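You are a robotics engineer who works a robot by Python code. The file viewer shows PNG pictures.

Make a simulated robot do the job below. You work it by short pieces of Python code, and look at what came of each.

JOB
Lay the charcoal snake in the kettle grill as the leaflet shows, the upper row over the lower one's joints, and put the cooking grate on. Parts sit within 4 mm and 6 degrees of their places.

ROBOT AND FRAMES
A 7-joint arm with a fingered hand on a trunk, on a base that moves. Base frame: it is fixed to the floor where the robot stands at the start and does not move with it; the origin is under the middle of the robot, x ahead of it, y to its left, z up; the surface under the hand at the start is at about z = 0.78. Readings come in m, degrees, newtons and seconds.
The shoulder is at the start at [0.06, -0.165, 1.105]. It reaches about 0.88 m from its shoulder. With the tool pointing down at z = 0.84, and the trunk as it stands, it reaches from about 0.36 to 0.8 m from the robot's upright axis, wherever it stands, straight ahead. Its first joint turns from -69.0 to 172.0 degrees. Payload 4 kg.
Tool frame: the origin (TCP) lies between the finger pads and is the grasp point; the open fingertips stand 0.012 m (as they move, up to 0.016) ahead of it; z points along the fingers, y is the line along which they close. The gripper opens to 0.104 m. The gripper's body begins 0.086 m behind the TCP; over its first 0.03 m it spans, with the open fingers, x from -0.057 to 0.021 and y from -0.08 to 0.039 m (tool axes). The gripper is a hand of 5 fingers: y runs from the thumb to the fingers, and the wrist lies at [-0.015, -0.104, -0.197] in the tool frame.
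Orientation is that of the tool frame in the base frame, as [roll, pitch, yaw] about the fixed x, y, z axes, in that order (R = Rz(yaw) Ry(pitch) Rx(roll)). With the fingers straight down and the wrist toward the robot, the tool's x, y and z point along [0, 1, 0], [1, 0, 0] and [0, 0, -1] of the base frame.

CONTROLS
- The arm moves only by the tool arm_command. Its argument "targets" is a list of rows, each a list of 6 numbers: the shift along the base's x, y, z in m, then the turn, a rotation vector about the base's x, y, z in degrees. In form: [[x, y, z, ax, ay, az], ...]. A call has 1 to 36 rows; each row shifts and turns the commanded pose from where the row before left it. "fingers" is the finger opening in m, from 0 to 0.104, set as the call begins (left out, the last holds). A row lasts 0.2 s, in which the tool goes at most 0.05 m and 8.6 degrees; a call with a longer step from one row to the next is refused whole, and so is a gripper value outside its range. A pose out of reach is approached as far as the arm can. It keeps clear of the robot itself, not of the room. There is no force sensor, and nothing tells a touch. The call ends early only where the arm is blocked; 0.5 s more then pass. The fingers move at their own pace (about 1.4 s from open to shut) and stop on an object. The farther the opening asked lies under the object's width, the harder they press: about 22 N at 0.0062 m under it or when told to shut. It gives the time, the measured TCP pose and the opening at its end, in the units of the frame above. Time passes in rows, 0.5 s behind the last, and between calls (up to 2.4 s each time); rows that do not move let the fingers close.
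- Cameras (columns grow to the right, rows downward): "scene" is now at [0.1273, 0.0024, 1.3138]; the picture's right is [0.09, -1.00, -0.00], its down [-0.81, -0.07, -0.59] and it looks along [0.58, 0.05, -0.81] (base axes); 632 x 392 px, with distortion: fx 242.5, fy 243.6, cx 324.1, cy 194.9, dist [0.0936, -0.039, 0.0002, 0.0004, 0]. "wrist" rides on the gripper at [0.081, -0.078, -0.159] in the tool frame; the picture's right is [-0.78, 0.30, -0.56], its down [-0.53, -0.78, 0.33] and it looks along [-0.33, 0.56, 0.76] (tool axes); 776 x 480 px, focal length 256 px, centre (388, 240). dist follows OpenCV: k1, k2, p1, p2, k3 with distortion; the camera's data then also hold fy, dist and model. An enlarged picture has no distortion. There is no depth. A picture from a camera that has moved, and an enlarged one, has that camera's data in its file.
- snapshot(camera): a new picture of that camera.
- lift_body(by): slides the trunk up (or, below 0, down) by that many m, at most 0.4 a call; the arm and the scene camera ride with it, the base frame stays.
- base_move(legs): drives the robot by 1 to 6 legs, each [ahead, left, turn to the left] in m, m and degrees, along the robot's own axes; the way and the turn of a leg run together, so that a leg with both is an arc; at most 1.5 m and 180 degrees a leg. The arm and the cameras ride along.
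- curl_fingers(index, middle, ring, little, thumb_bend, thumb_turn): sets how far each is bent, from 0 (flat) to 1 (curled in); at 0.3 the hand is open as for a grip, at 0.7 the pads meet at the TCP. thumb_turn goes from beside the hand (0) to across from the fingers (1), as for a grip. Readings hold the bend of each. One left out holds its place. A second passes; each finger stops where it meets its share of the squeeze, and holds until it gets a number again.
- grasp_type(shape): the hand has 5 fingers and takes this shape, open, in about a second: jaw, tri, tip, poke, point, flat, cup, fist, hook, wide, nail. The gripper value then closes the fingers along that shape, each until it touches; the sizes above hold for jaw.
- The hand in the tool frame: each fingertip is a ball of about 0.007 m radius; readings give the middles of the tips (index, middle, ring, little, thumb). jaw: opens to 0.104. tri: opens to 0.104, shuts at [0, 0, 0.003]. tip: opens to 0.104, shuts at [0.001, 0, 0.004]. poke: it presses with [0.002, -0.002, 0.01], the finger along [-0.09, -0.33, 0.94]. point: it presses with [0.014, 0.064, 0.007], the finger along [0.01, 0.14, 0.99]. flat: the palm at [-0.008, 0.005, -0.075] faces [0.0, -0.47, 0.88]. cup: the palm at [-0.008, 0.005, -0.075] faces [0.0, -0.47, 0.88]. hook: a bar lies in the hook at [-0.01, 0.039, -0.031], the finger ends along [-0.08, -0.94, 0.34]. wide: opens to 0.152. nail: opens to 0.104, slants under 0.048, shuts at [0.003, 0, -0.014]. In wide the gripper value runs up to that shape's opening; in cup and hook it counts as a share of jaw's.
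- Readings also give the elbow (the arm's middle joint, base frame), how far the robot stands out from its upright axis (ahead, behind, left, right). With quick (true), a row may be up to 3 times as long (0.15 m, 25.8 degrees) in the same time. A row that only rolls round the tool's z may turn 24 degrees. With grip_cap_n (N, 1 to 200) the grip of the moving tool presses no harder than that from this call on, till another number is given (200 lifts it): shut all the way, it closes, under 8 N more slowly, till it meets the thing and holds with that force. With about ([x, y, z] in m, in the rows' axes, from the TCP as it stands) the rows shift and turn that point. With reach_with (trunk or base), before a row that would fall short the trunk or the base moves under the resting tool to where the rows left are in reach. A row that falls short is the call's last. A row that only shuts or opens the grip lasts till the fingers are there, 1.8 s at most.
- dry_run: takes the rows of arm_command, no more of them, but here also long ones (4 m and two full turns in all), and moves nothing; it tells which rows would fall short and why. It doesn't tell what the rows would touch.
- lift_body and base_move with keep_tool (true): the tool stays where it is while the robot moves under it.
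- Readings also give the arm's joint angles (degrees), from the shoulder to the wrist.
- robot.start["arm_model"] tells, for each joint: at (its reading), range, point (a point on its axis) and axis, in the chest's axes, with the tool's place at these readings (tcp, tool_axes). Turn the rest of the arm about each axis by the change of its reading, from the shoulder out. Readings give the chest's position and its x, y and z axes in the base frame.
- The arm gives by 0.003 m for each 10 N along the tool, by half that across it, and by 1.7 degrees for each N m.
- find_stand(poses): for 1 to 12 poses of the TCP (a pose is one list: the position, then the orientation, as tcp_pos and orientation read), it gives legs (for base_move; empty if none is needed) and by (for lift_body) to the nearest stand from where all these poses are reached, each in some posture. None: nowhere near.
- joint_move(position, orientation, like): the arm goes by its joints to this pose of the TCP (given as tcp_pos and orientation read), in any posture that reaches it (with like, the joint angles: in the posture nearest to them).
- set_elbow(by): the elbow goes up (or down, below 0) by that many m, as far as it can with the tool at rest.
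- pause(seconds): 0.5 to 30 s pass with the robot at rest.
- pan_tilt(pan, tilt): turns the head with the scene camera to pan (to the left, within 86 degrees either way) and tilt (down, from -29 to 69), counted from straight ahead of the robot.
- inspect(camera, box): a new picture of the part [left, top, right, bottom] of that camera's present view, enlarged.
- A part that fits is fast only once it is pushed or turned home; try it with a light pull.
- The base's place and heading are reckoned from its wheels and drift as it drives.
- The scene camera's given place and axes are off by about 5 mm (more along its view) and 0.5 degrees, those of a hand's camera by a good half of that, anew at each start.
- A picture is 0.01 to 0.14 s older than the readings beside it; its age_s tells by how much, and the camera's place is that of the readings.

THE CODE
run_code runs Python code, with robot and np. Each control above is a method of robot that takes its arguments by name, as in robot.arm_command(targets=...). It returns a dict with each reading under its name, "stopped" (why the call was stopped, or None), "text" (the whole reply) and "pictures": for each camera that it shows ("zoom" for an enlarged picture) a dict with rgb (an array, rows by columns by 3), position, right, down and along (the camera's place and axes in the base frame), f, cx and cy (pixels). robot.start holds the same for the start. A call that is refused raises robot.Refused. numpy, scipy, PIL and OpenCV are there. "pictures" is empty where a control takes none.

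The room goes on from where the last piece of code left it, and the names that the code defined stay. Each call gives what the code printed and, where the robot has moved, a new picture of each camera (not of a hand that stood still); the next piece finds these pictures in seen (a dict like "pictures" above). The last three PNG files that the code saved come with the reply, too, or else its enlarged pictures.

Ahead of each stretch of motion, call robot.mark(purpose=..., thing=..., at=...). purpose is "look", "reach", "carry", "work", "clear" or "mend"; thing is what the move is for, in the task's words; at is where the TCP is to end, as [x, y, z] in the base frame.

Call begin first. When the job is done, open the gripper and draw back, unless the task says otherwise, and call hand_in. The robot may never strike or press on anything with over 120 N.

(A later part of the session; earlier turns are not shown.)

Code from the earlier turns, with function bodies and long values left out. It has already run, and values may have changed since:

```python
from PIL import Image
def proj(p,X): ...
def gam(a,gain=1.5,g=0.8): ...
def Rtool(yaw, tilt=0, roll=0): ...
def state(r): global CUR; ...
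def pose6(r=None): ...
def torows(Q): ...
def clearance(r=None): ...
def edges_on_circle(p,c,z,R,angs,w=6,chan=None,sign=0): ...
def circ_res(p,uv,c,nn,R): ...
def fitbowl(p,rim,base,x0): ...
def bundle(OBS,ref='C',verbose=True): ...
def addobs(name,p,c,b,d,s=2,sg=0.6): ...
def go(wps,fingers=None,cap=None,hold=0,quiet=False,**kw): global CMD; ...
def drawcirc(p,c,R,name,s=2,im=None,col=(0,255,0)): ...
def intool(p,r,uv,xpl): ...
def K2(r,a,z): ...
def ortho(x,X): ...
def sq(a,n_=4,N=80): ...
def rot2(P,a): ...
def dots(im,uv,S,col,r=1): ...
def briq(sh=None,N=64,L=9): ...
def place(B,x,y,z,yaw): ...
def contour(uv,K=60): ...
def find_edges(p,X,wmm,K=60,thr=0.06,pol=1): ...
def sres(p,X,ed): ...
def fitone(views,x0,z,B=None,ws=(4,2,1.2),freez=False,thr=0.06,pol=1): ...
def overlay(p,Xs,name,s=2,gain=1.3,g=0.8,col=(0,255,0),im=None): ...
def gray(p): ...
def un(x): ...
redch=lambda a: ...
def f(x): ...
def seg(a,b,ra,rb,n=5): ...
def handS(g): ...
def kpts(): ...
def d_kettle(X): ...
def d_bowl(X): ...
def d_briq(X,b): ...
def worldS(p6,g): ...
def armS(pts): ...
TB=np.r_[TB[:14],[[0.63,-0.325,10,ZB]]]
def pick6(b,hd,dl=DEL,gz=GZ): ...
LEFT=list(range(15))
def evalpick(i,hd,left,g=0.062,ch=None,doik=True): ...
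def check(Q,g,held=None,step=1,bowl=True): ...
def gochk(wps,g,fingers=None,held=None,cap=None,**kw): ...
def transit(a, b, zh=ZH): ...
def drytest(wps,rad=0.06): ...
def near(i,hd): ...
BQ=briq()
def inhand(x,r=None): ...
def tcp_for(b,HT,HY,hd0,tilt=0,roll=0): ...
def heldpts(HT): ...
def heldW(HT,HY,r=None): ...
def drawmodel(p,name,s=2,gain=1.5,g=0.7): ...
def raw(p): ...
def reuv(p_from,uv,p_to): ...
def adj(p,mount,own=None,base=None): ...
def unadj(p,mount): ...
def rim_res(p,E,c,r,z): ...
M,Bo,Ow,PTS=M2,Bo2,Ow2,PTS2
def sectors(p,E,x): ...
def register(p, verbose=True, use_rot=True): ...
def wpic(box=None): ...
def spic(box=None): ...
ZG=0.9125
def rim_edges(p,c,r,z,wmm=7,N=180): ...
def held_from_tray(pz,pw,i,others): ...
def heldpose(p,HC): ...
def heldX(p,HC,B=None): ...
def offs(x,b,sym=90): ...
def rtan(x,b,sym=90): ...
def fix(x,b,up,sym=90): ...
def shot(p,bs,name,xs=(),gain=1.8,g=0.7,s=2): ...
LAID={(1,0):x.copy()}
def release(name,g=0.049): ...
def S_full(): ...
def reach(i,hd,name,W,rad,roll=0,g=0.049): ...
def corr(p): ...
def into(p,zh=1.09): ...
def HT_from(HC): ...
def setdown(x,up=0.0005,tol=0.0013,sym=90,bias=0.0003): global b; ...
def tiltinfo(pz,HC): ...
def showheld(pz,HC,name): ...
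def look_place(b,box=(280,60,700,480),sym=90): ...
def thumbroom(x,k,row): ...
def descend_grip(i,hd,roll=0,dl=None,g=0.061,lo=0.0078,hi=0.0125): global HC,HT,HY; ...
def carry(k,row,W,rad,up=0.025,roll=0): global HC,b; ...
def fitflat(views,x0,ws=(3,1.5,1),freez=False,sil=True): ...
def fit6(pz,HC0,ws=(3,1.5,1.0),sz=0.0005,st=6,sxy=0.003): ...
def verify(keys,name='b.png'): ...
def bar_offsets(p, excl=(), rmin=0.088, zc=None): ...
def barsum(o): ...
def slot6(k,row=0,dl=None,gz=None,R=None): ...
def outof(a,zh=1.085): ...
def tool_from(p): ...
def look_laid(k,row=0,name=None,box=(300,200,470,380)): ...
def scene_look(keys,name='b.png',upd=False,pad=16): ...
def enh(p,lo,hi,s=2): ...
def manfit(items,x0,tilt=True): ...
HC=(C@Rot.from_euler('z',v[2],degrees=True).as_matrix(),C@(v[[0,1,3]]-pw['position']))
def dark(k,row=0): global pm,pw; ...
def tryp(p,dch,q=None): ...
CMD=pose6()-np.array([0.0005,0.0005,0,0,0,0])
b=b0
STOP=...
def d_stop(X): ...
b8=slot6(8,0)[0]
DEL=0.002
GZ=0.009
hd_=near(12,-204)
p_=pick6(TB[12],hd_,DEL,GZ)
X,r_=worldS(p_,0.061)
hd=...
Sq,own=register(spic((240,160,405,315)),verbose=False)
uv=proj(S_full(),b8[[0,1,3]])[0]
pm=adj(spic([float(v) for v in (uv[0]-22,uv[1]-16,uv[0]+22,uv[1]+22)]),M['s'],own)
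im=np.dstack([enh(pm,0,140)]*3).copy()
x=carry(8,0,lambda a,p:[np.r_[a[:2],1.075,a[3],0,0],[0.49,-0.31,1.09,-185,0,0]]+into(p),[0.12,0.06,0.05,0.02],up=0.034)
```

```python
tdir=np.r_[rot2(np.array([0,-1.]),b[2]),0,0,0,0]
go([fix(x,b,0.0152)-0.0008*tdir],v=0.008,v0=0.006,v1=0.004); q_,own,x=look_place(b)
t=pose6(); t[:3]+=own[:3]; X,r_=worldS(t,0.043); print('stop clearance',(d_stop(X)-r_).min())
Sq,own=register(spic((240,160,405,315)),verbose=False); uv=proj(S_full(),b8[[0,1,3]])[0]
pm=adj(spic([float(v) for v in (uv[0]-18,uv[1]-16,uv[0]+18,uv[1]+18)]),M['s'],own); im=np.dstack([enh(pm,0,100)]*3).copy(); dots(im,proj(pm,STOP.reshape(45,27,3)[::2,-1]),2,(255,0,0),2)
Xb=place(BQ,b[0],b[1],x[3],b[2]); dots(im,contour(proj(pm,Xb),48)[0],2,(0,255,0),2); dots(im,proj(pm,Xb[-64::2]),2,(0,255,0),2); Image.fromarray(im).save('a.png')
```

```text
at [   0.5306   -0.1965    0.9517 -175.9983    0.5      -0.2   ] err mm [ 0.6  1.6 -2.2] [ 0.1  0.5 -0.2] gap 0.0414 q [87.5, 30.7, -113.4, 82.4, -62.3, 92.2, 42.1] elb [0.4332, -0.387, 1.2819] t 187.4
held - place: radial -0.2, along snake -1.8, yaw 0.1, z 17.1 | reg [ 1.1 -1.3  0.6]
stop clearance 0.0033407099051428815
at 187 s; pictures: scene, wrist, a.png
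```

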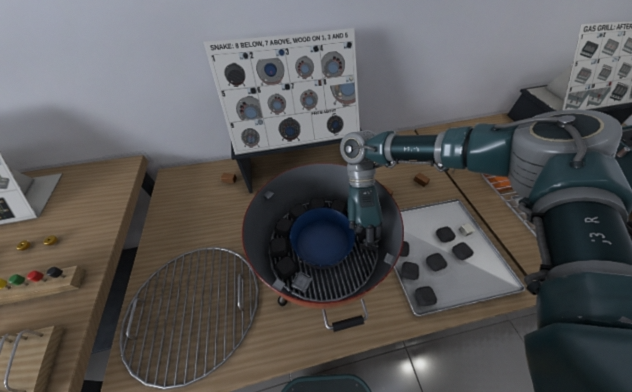

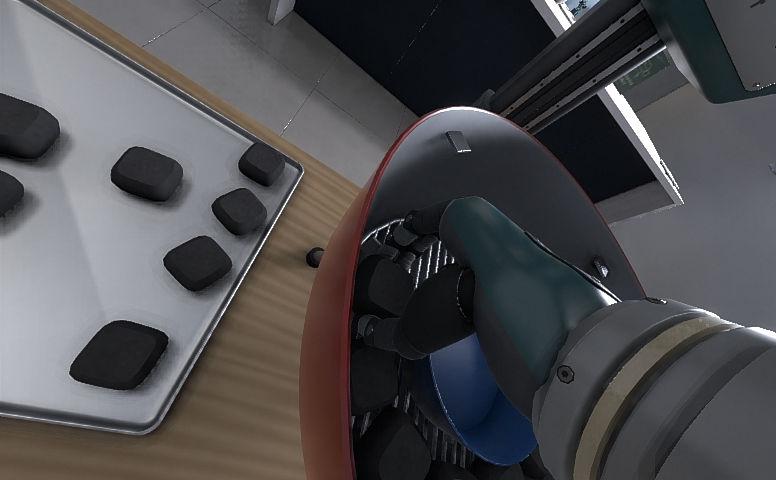

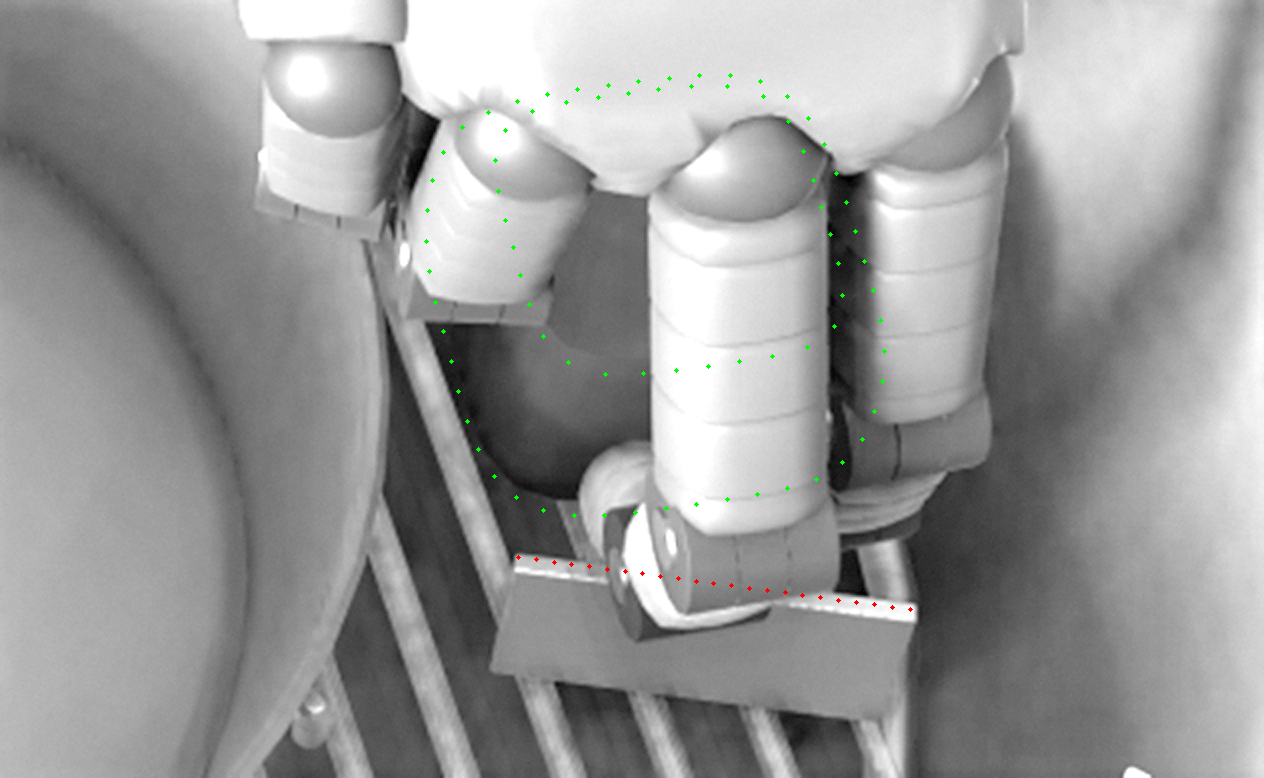

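```python
go([CMD+0.0009*tdir+[0,0,-0.0028,0,0,0]],v=0.004,v0=0.004,v1=0.004); q_,own,x=look_place(b)
t=pose6(); t[:3]+=own[:3]; X,r_=worldS(t,0.043); print('stop clearance',(d_stop(X)-r_).min())
def b8pic(z):
    Sq,own=register(spic((240,160,405,315)),verbose=False); uv=proj(S_full(),b8[[0,1,3]])[0]
    pm=adj(spic([float(v) for v in (uv[0]-18,uv[1]-16,uv[0]+18,uv[1]+18)]),M['s'],own); im=np.dstack([enh(pm,0,100)]*3).copy(); dots(im,proj(pm,STOP.reshape(45,27,3)[::2,-1]),2,(255,0,0),2)
    Xb=place(BQ,b[0],b[1],z,b[2]); dots(im,contour(proj(pm,Xb),48)[0],2,(0,255,0),2); dots(im,proj(pm,Xb[-64::2]),2,(0,255,0),2); Image.fromarray(im).save('a.png')
b8pic(x[3])
pz=wpic((300,200,470,380)); H2=fit6(pz,HC,ws=(3,1.5,1)); tiltinfo(pz,H2)
```

```text
at [   0.5292   -0.1966    0.9499 -175.9974    0.5      -0.3   ] err mm [ 0.1  1.5 -1.2] [ 0.1  0.5 -0.3] gap 0.042 q [87.2, 30.7, -113.5, 82.4, -62.4, 92.0, 42.1] elb [0.4364, -0.3883, 1.2841] t 188.8
held - place: radial -0.2, along snake -1.8, yaw 0.3, z 15.1 | reg [ 0.8 -1.2 -1.2]
stop clearance -0.0006092306851549012
fit6 shift [ 0.2 -0.2 -0.1] turn [ 0.5  1.5 -1. ] n 46 84
top leans: ahead -1.3 deg, outward 0.8 deg in hand [-0.8  0.8  8.1]
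at 189 s; pictures: scene, wrist, a.png
```

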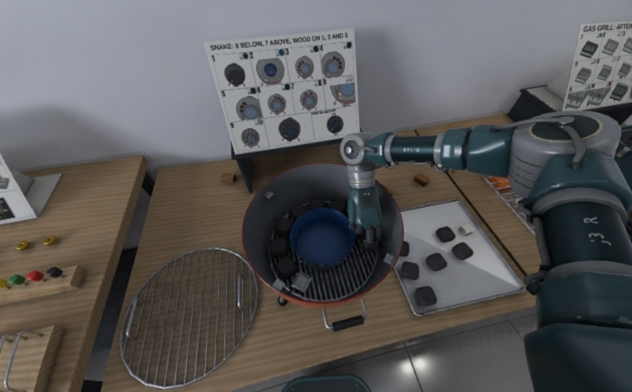

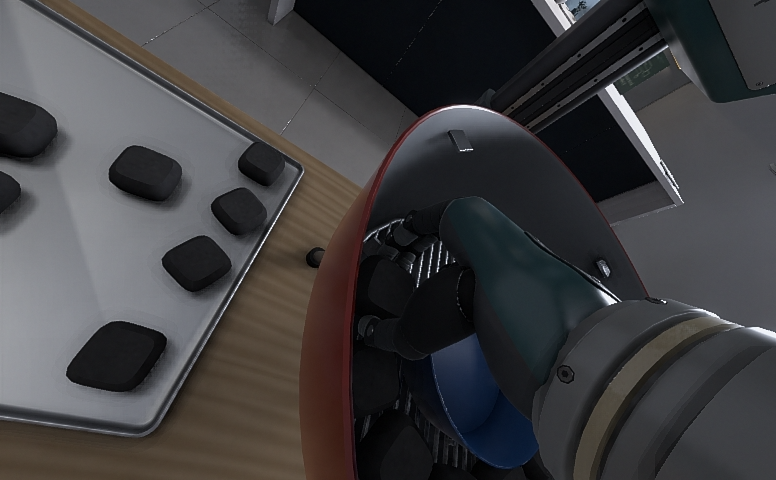

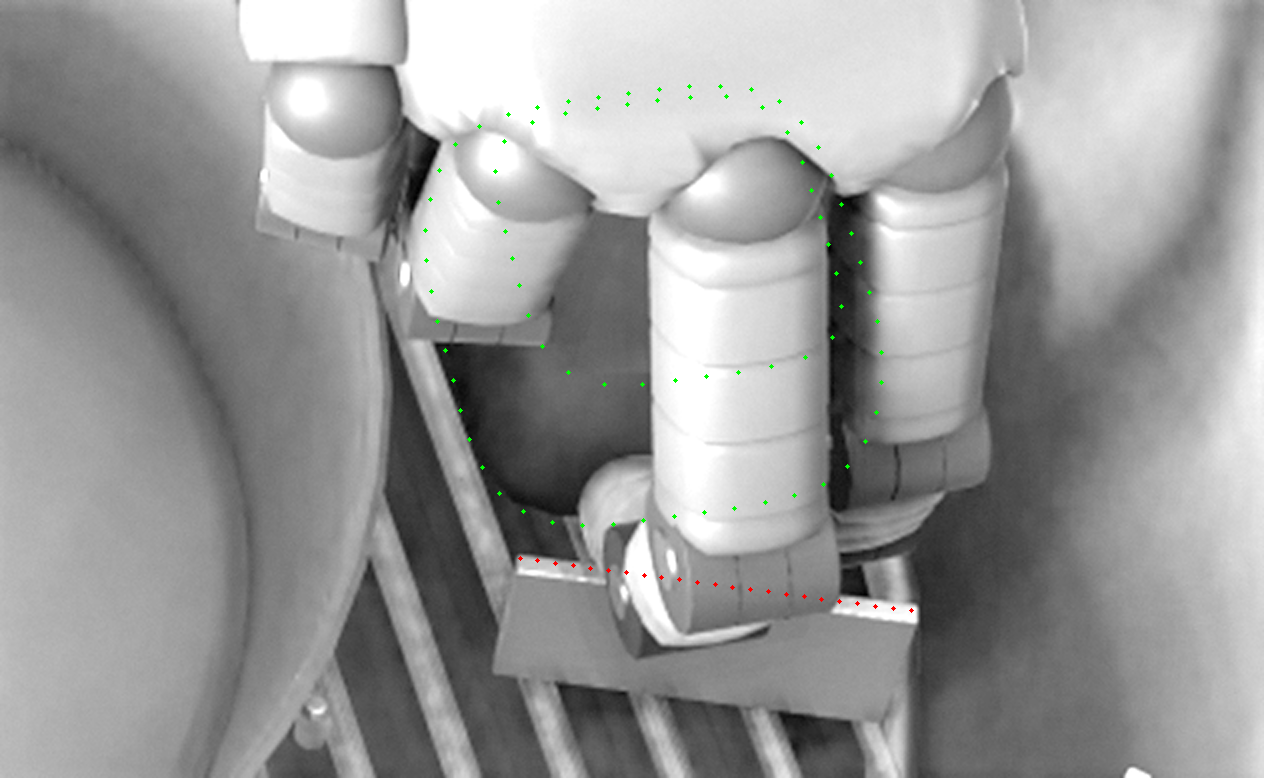

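```python
release('briquette 8 of the lower row',0.051)
LAID[8,0]=slot6(8,0)[0].copy()
b8pic(b[3])
v,t,pz=look_laid(8,0,'b.png')
```

```text
released 0.0509 [[0.0089, 0.0321, 0.0041], [-0.0077, 0.0308, 0.0027], [0.0006, -0.0344, 0.0041]]
(8, 0) radial 0.3, along snake -2.1, yaw -5.6, z 0.0 | in tool [-0.4  0.6 23.3]
at 190 s; pictures: scene, wrist, a.png, b.png
```

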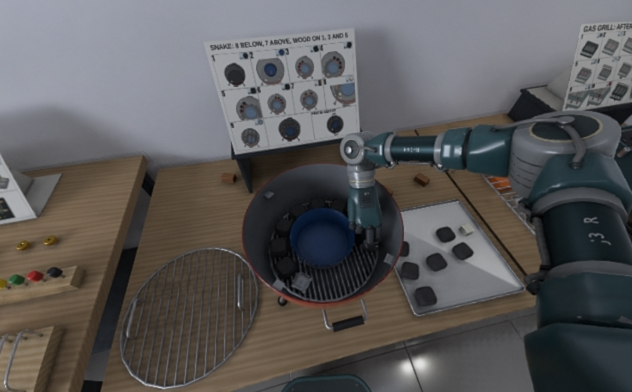

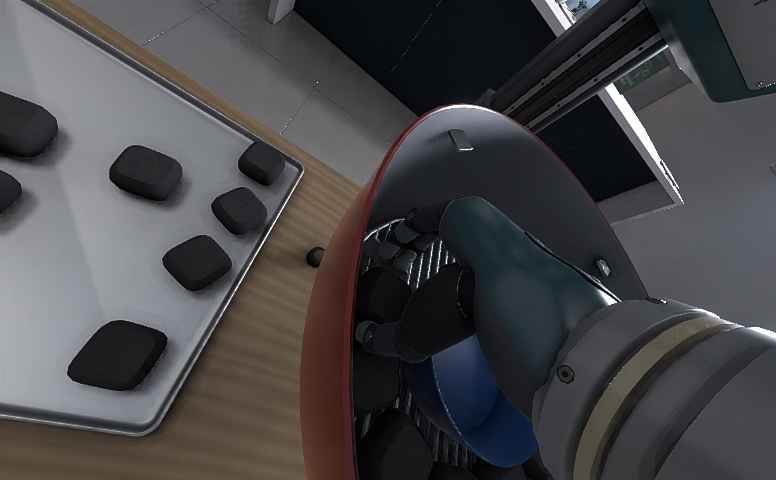

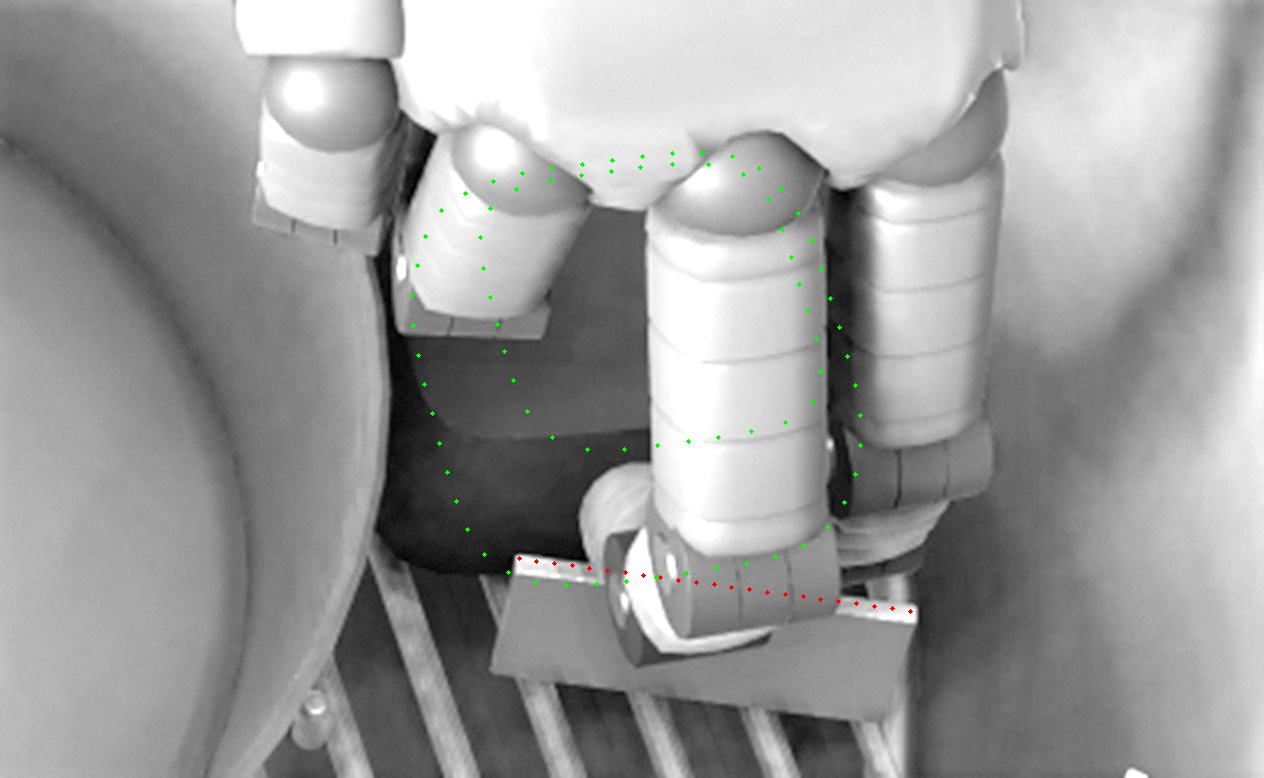

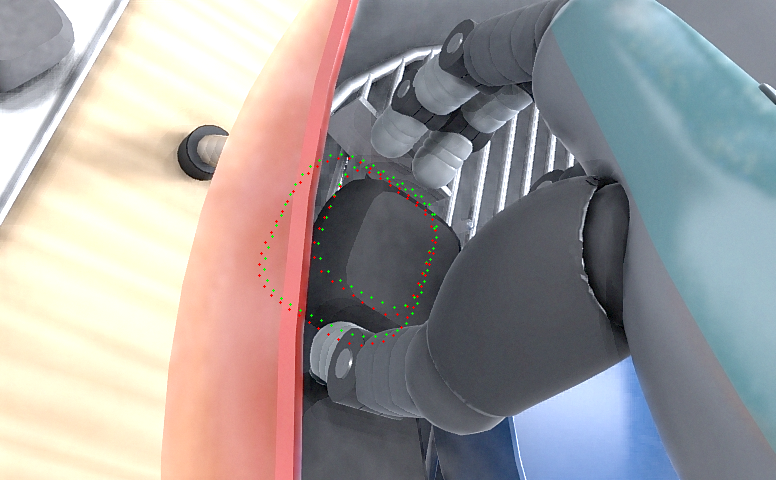

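```python
rdir=np.array([np.cos(np.radians(b[2])),np.sin(np.radians(b[2]))])
g8=b.copy(); g8[:2]+=-0.0115*rdir-0.002*tdir[:2]
q_,own=register(wpic((280,60,700,480)),verbose=False); pz=adj(wpic((330,220,450,350)),M['w'],own); vw=fitflat([pz],g8); print('wrist',rtan(vw,b)); shot(pz,[b],'b.png',xs=[vw],s=1)
Sq,own_s=register(spic((240,160,405,315)),verbose=False); uv=proj(S_full(),b8[[0,1,3]])[0]
pm=adj(spic([float(v) for v in (uv[0]-18,uv[1]-16,uv[0]+18,uv[1]+18)]),M['s'],own_s); vs=fitflat([pm],vw,ws=(3,2,1)); print('head',rtan(vs,b))
im=np.dstack([enh(pm,0,70)]*3).copy(); Xb=place(BQ,*vw[[0,1,3,2]]); dots(im,contour(proj(pm,Xb),48)[0],2,(0,255,0),2); dots(im,proj(pm,Xb[-64::2]),2,(0,255,0),2); Image.fromarray(im).save('a.png')
print('to bowl',d_bowl(Xb).min(),'to B7',d_briq(Xb,LAID[7,0]).min(),'stop',d_stop(Xb).min())
print(np.unique(np.round(BQ[:,2],4)),[round(BQ[np.isclose(BQ[:,2],z,atol=1e-4),0].max(),4) for z in np.unique(np.round(BQ[:,2],4))])
```

```text
wrist radial -11.1, along snake -3.0, yaw -2.7, z 0.0
head radial -10.7, along snake -2.6, yaw -3.4, z 0.0
to bowl 0.004167701589320625 to B7 0.0027609393556709966 stop 0.0061651153777820085
[-0.015  -0.0112 -0.0075 -0.0038  0.      0.0038  0.0075  0.0112  0.015 ] [np.float64(0.018), np.float64(0.0215), np.float64(0.0232), np.float64(0.0237), np.float64(0.0238), np.float64(0.0237), np.float64(0.0232), np.float64(0.0215), np.float64(0.018)]
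at 190 s; pictures: b.png, a.png
```

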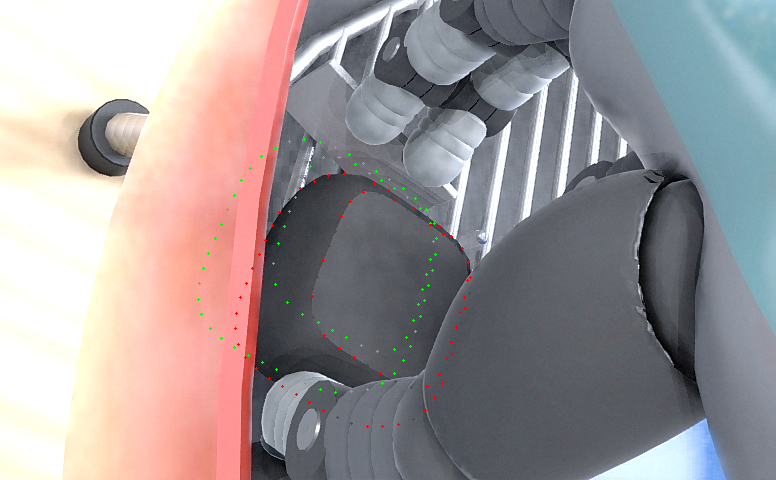

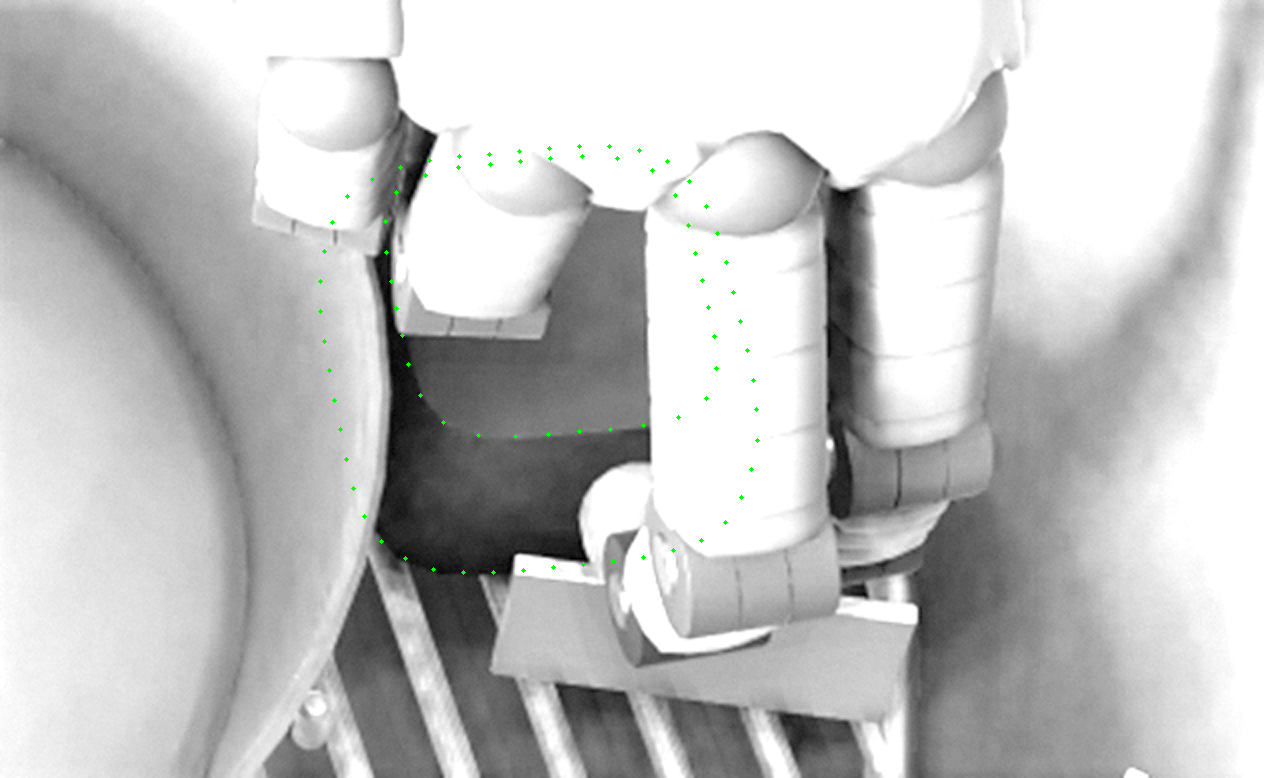

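```python
v8=0.5*(vw+vs); LAID[8,0]=v8.copy()
t,Rt=tool_from(pz); print('in tool',np.round(Rt.T@(vw[[0,1,3]]-t)*1e3,1))
d=vw[[0,1,3]]-Rt@np.array([-0.004,-0.0008,0.0213])-t; print(np.round(d*1e3,1))
tgt=CMD+np.r_[d,0,0,0]
robot.mark(purpose='mend',thing='briquette 8 of the lower row',at=list(map(float,tgt[:3])))
go([CMD+np.r_[d[:2]*0.7,0.0015,0,0,0],tgt],fingers=0.039,rad=0.002,v=0.003,v0=0.003,v1=0.002)
def rel8(name='b.png'):
    q_,own=register(wpic((280,60,700,480)),verbose=False); pz=adj(wpic((330,220,450,350)),M['w'],own); v=fitflat([pz],LAID[8,0]); t,Rt=tool_from(pz)
    print('wrist',rtan(v,b),'| in tool',np.round(Rt.T@(v[[0,1,3]]-t)*1e3,1),[CUR['fingertips'][k] for k in (0,1,4)]); shot(pz,[b],name,xs=[v],s=1); return v
v=rel8(); b8pic(b[3])
```

```text
in tool [-11.8  -0.1  23.3]
[-1.2  7.7 -2. ]
at [   0.527    -0.1898    0.95   -175.8969    0.6      -0.3   ] err mm [-0.9  0.6  0.9] [ 0.2  0.6 -0.3] gap 0.0401 q [87.0, 29.9, -113.3, 82.5, -62.3, 91.8, 42.8] elb [0.4363, -0.385, 1.2811] t 191.4
wrist radial -14.1, along snake 0.4, yaw -5.0, z 0.0 | in tool [-7.9  1.3 22.3] [[0.008, 0.0266, 0.0035], [-0.0095, 0.0256, 0.0031], [0.0002, -0.0296, 0.0029]]
at 191 s; pictures: scene, wrist, b.png, a.png
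```

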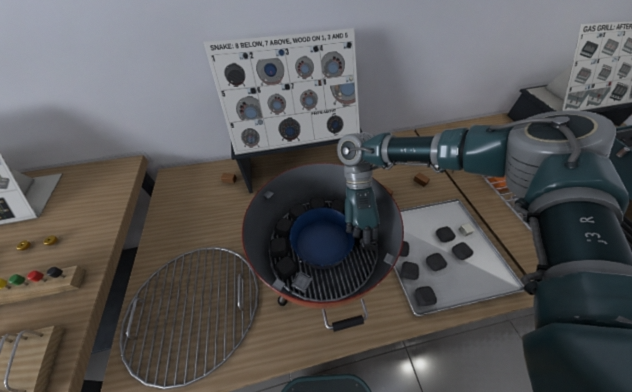

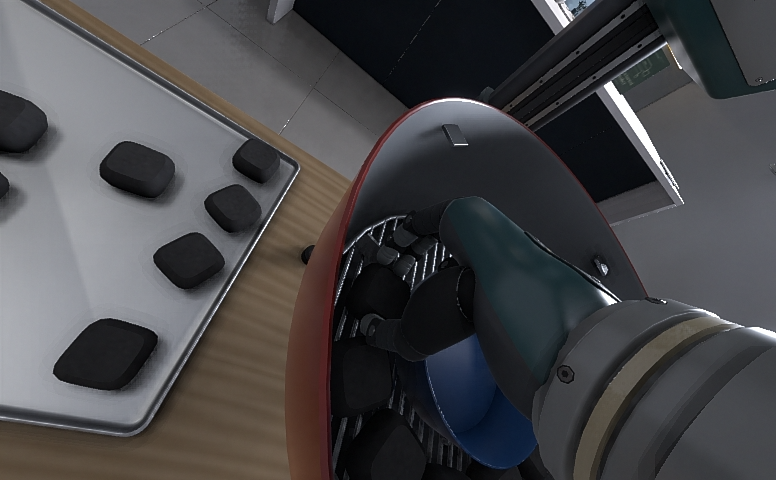

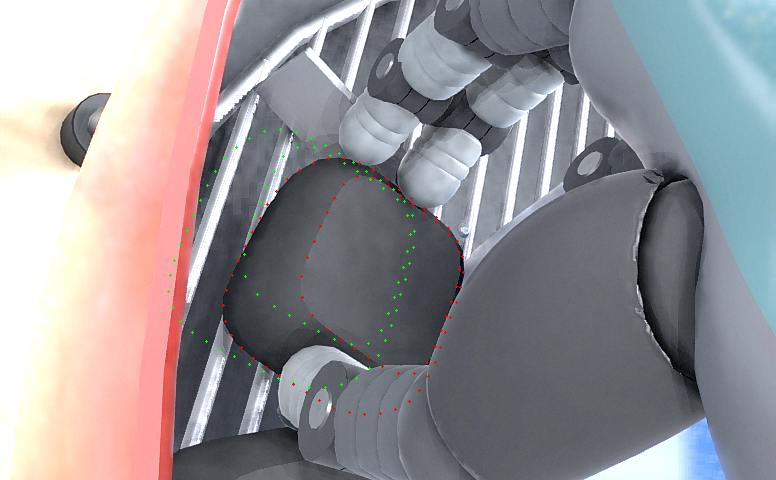

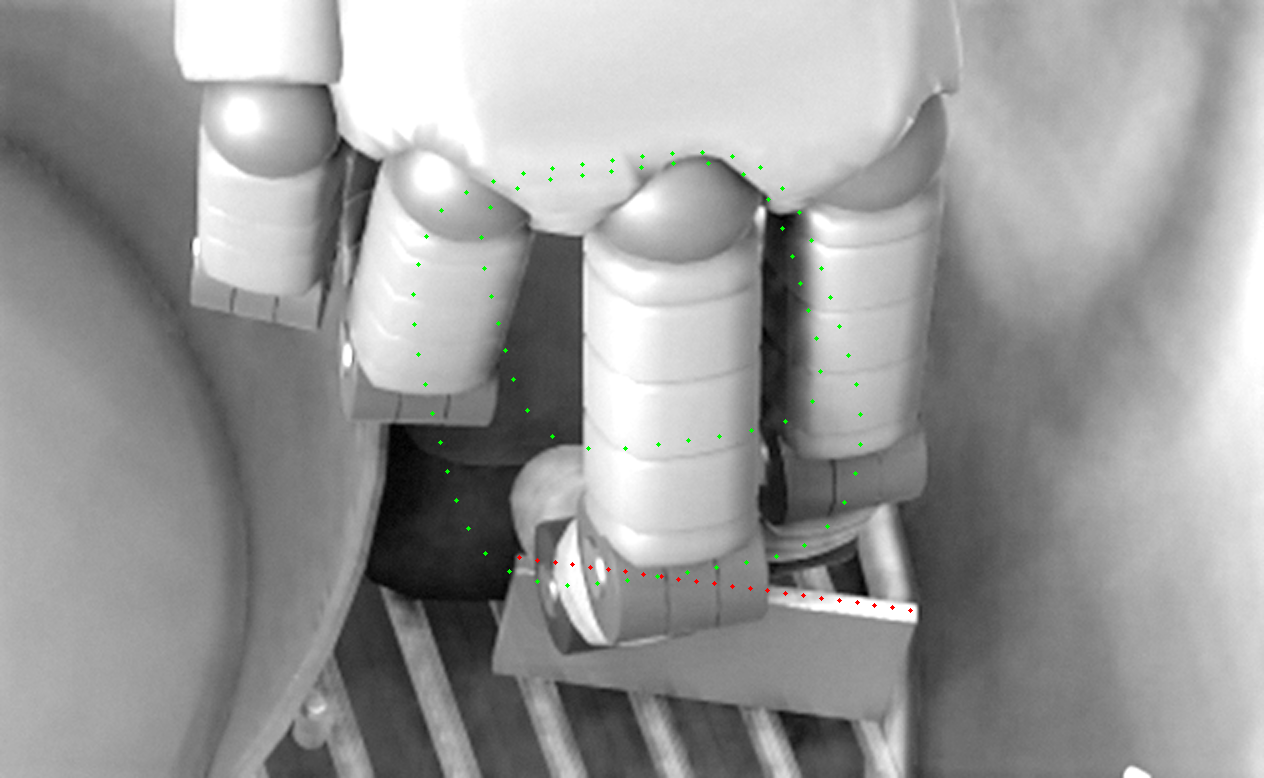

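```python
LAID[8,0]=v.copy()
pz=wpic((335,225,435,365)); im=np.array(gam(pz['rgb'],0.55)) if False else None
rgb=pz['rgb'].astype(float)/255; im=(np.clip((rgb*2.0)**0.6,0,1)*255).astype(np.uint8)
t,Rt=tool_from(pz); tips=np.array(CUR['fingertips'])[[0,1,4]]@Rt.T+t; dots(im,proj(pz,tips),4,(255,0,0)); Image.fromarray(im).save('a.png'); print(im.shape)
print(CUR['text'])
```

```text
(480, 776, 3)
clock: 191.4
tcp_pos: [0.527, -0.1898, 0.95]
orientation: [179.4, 0.3, -85.9]
finger_gap: 0.0401
shape: tri
bend: [0.55, 0.57, 0.96, 0.97, 0.55, 1.0]
fingertips: [[0.008, 0.0266, 0.0035], [-0.0095, 0.0256, 0.0031], [-0.025, -0.0072, -0.0561], [-0.0359, -0.0085, -0.0624], [0.0002, -0.0296, 0.0029]]
joint angles: [87.0, 29.9, -113.3, 82.5, -62.3, 91.8, 42.8]
elbow: [0.4363, -0.385, 1.2811]
joints allow a turn about the tool's z of: [110.0, -220.0]
trunk travel left (down, up): [-0.801, 0.109]
robot x, y, heading: [0.0756, -0.0653, -0.5]
stands out: [0.621, 0.24, 0.24, 0.401]
chest position: [0.0791, -0.0655, 1.3057]
chest axes: [[1.0, -0.007, -0.0028], [0.007, 1.0, 0.0023], [0.0028, -0.0023, 1.0]]
head pan, tilt: [-3.0, 51.9]
at 191 s; pictures: a.png
```

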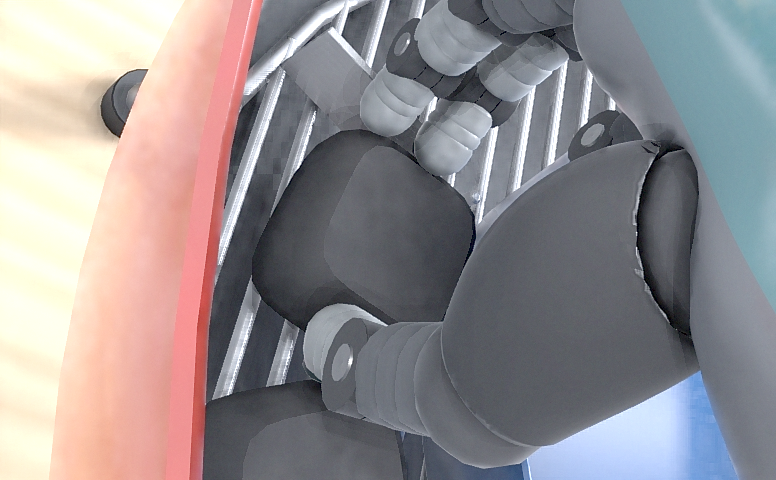

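```python
go([CMD+0.001*tdir+[0,0,-0.0015,0,0,0]],v=0.003,v0=0.003,v1=0.002)
v=rel8(); LAID[8,0]=v.copy()
r=state(robot.arm_command(targets=[[0]*6],fingers=0.03,grip_cap_n=4)); print('gap',r['finger_gap'],pose6())
v=rel8('c.png'); b8pic(b[3])
```

```text
at [   0.5266   -0.1897    0.9501 -175.8958    0.8      -0.3   ] err mm [-0.3  0.8  2.5] [ 0.2  0.8 -0.3] gap 0.0392 q [87.0, 29.9, -113.2, 82.3, -62.1, 91.9, 42.6] elb [0.4363, -0.385, 1.2811] t 192.1
wrist radial -14.0, along snake 0.5, yaw -5.6, z 0.0 | in tool [-7.6  0.5 22.2] [[0.008, 0.0266, 0.0035], [-0.0095, 0.0256, 0.0031], [0.0004, -0.0282, 0.0034]]
gap 0.0354 [   0.5258   -0.189     0.95   -175.8958    0.8      -0.3   ]
wrist radial -14.1, along snake 0.4, yaw -5.1, z 0.0 | in tool [-7.4  0.2 21.6] [[0.0085, 0.0238, 0.0039], [-0.0074, 0.0236, 0.0031], [-0.0004, -0.0254, 0.0028]]
at 193 s; pictures: scene, wrist, b.png, c.png, a.png
```

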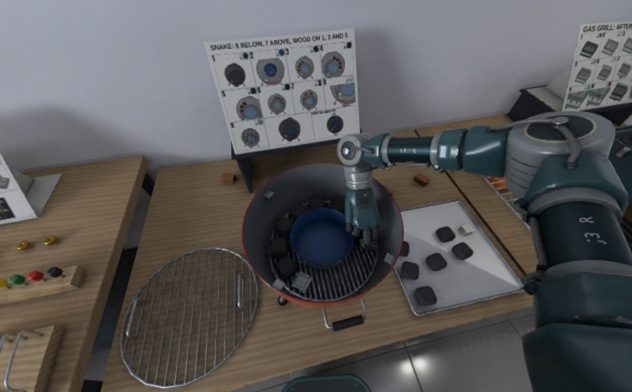

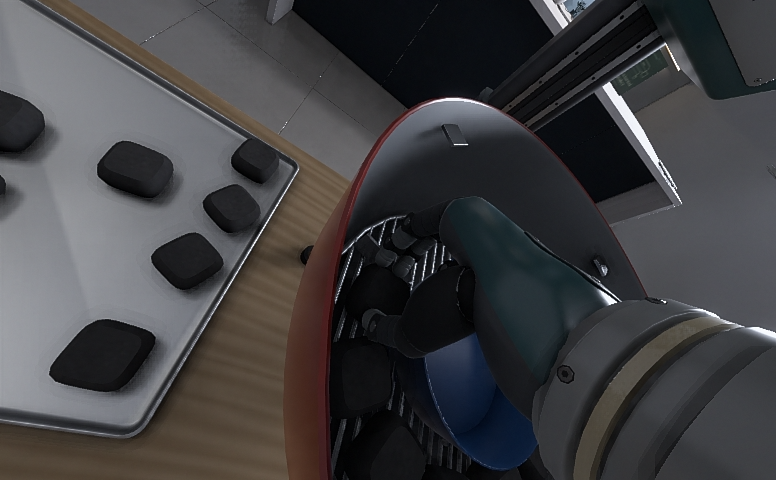

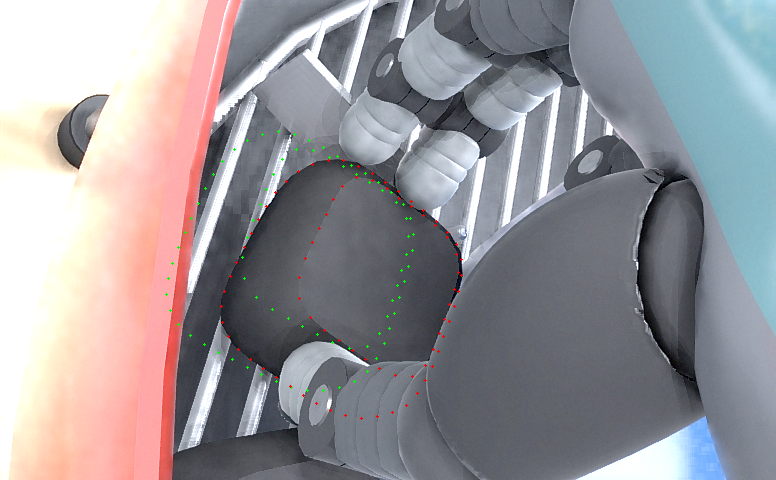

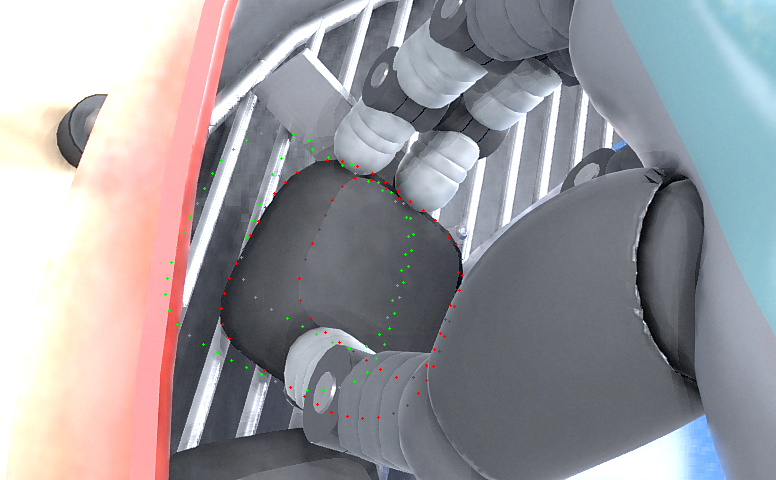

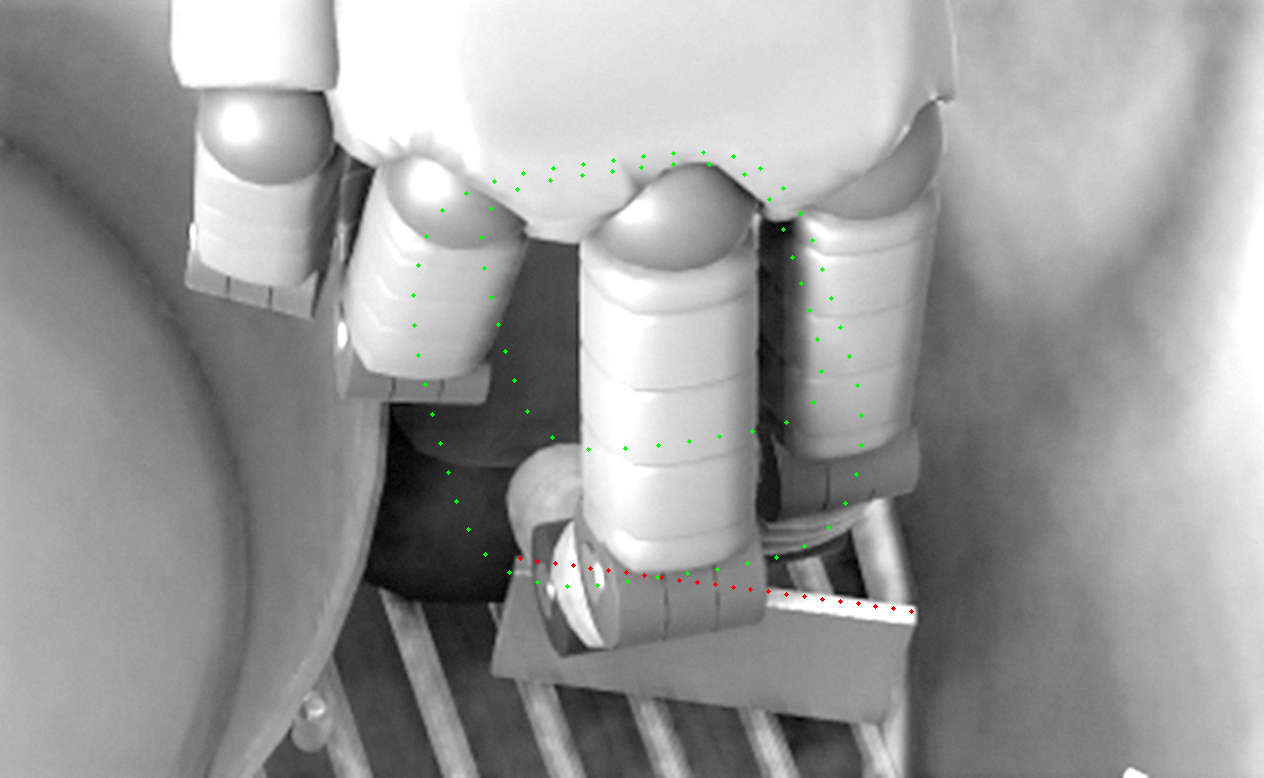

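```python
LAID[8,0]=v.copy()
go([CMD+np.r_[0.010*rdir,0.0007,3,0,0]-0.001*tdir],v=0.004,v0=0.003,v1=0.002)
g_=LAID[8,0].copy(); g_[:2]+=0.009*rdir; LAID[8,0]=g_
v=rel8('c.png'); b8pic(b[3])
```

```text
at [   0.5273   -0.197     0.9497 -173.1944    0.8      -0.4   ] err mm [-1.4  3.4  1.4] [-0.1  0.8 -0.4] gap 0.0349 q [87.1, 30.3, -113.6, 82.4, -63.4, 92.8, 40.0] elb [0.434, -0.3864, 1.2817] t 194.3
wrist radial -7.1, along snake -0.1, yaw -3.5, z 0.0 | in tool [-8.4  0.6 21.7] [[0.0085, 0.0238, 0.0039], [-0.009, 0.0246, 0.0024], [-0.0018, -0.0243, 0.0027]]
at 194 s; pictures: scene, wrist, c.png, a.png
```

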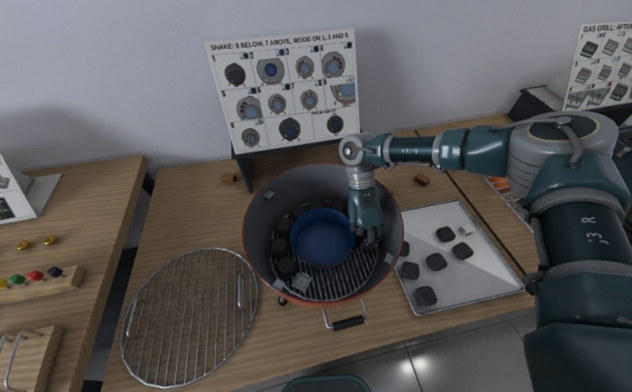

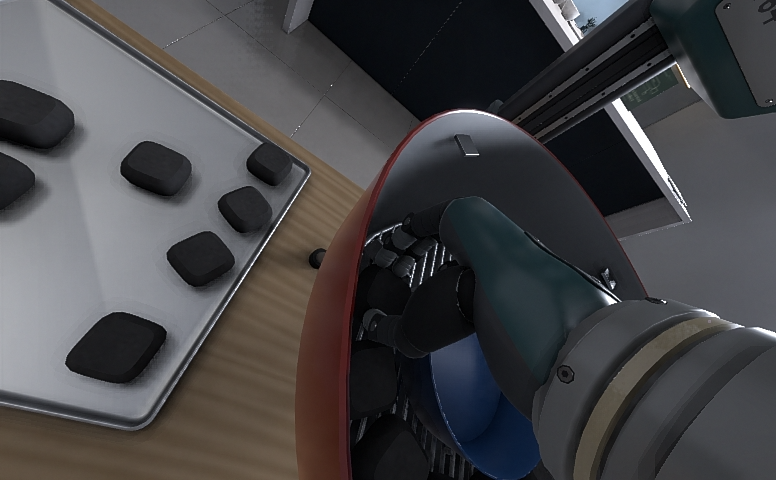

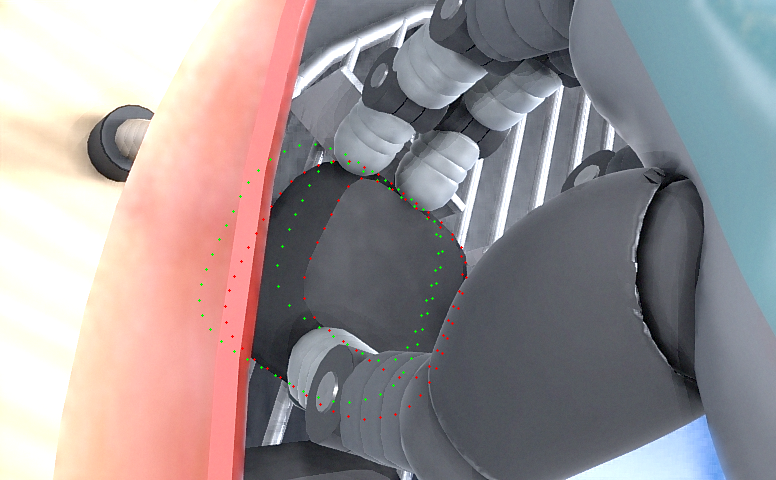

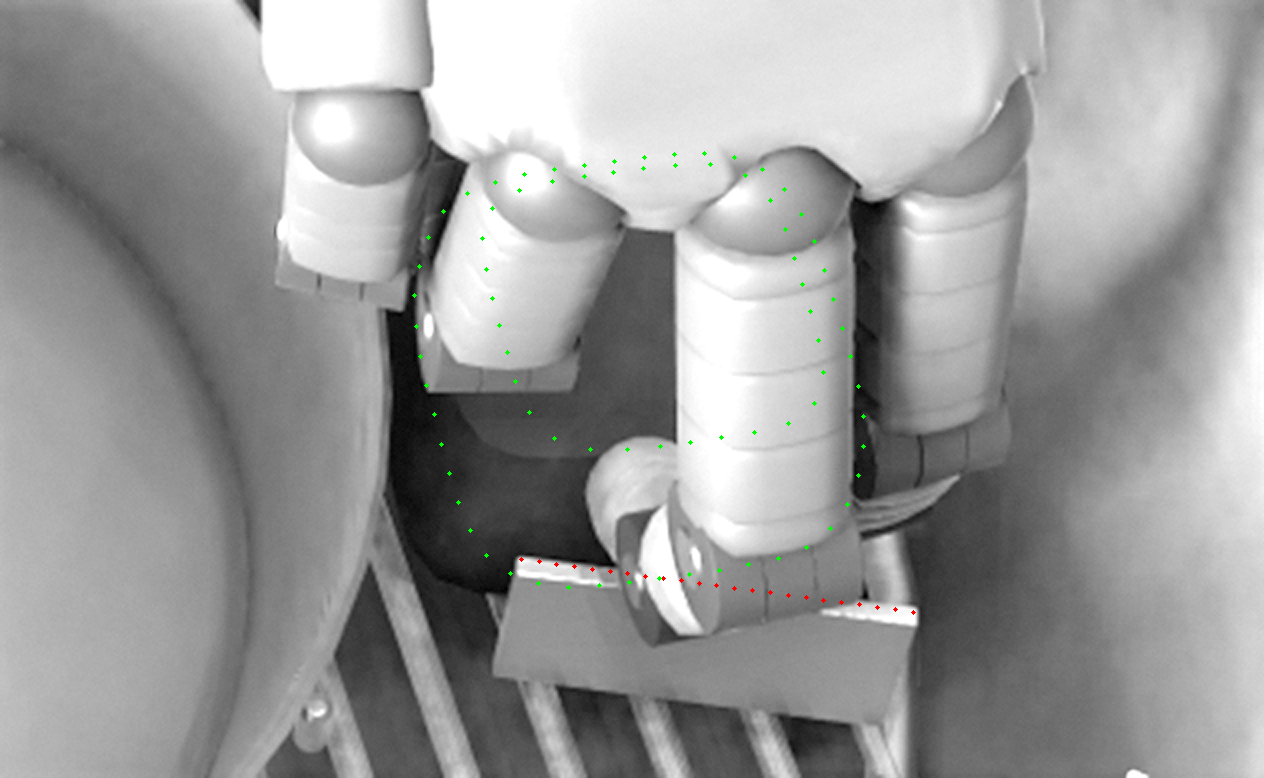

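```python
LAID[8,0]=v.copy()
go([CMD+np.r_[0.0072*rdir,0.0002,3.2,0,0]-0.0006*tdir],v=0.004,v0=0.003,v1=0.002)
g_=LAID[8,0].copy(); g_[:2]+=0.0068*rdir; g_[2]+=2.5; LAID[8,0]=g_
v=rel8('c.png'); b8pic(b[3])
```

```text
at [   0.5287   -0.2053    0.9497 -169.8983    0.5      -0.2   ] err mm [-1.2  2.2  1.2] [ 0.   0.5 -0.2] gap 0.0337 q [87.4, 30.4, -114.1, 82.6, -64.9, 93.7, 37.2] elb [0.4348, -0.3866, 1.2852] t 195.0
wrist radial 0.1, along snake -0.1, yaw -1.3, z 0.0 | in tool [-8.8  0.7 21.4] [[0.0085, 0.0238, 0.0039], [-0.0092, 0.0239, 0.0052], [0.0, -0.0244, 0.0033]]
at 195 s; pictures: scene, wrist, c.png, a.png
```

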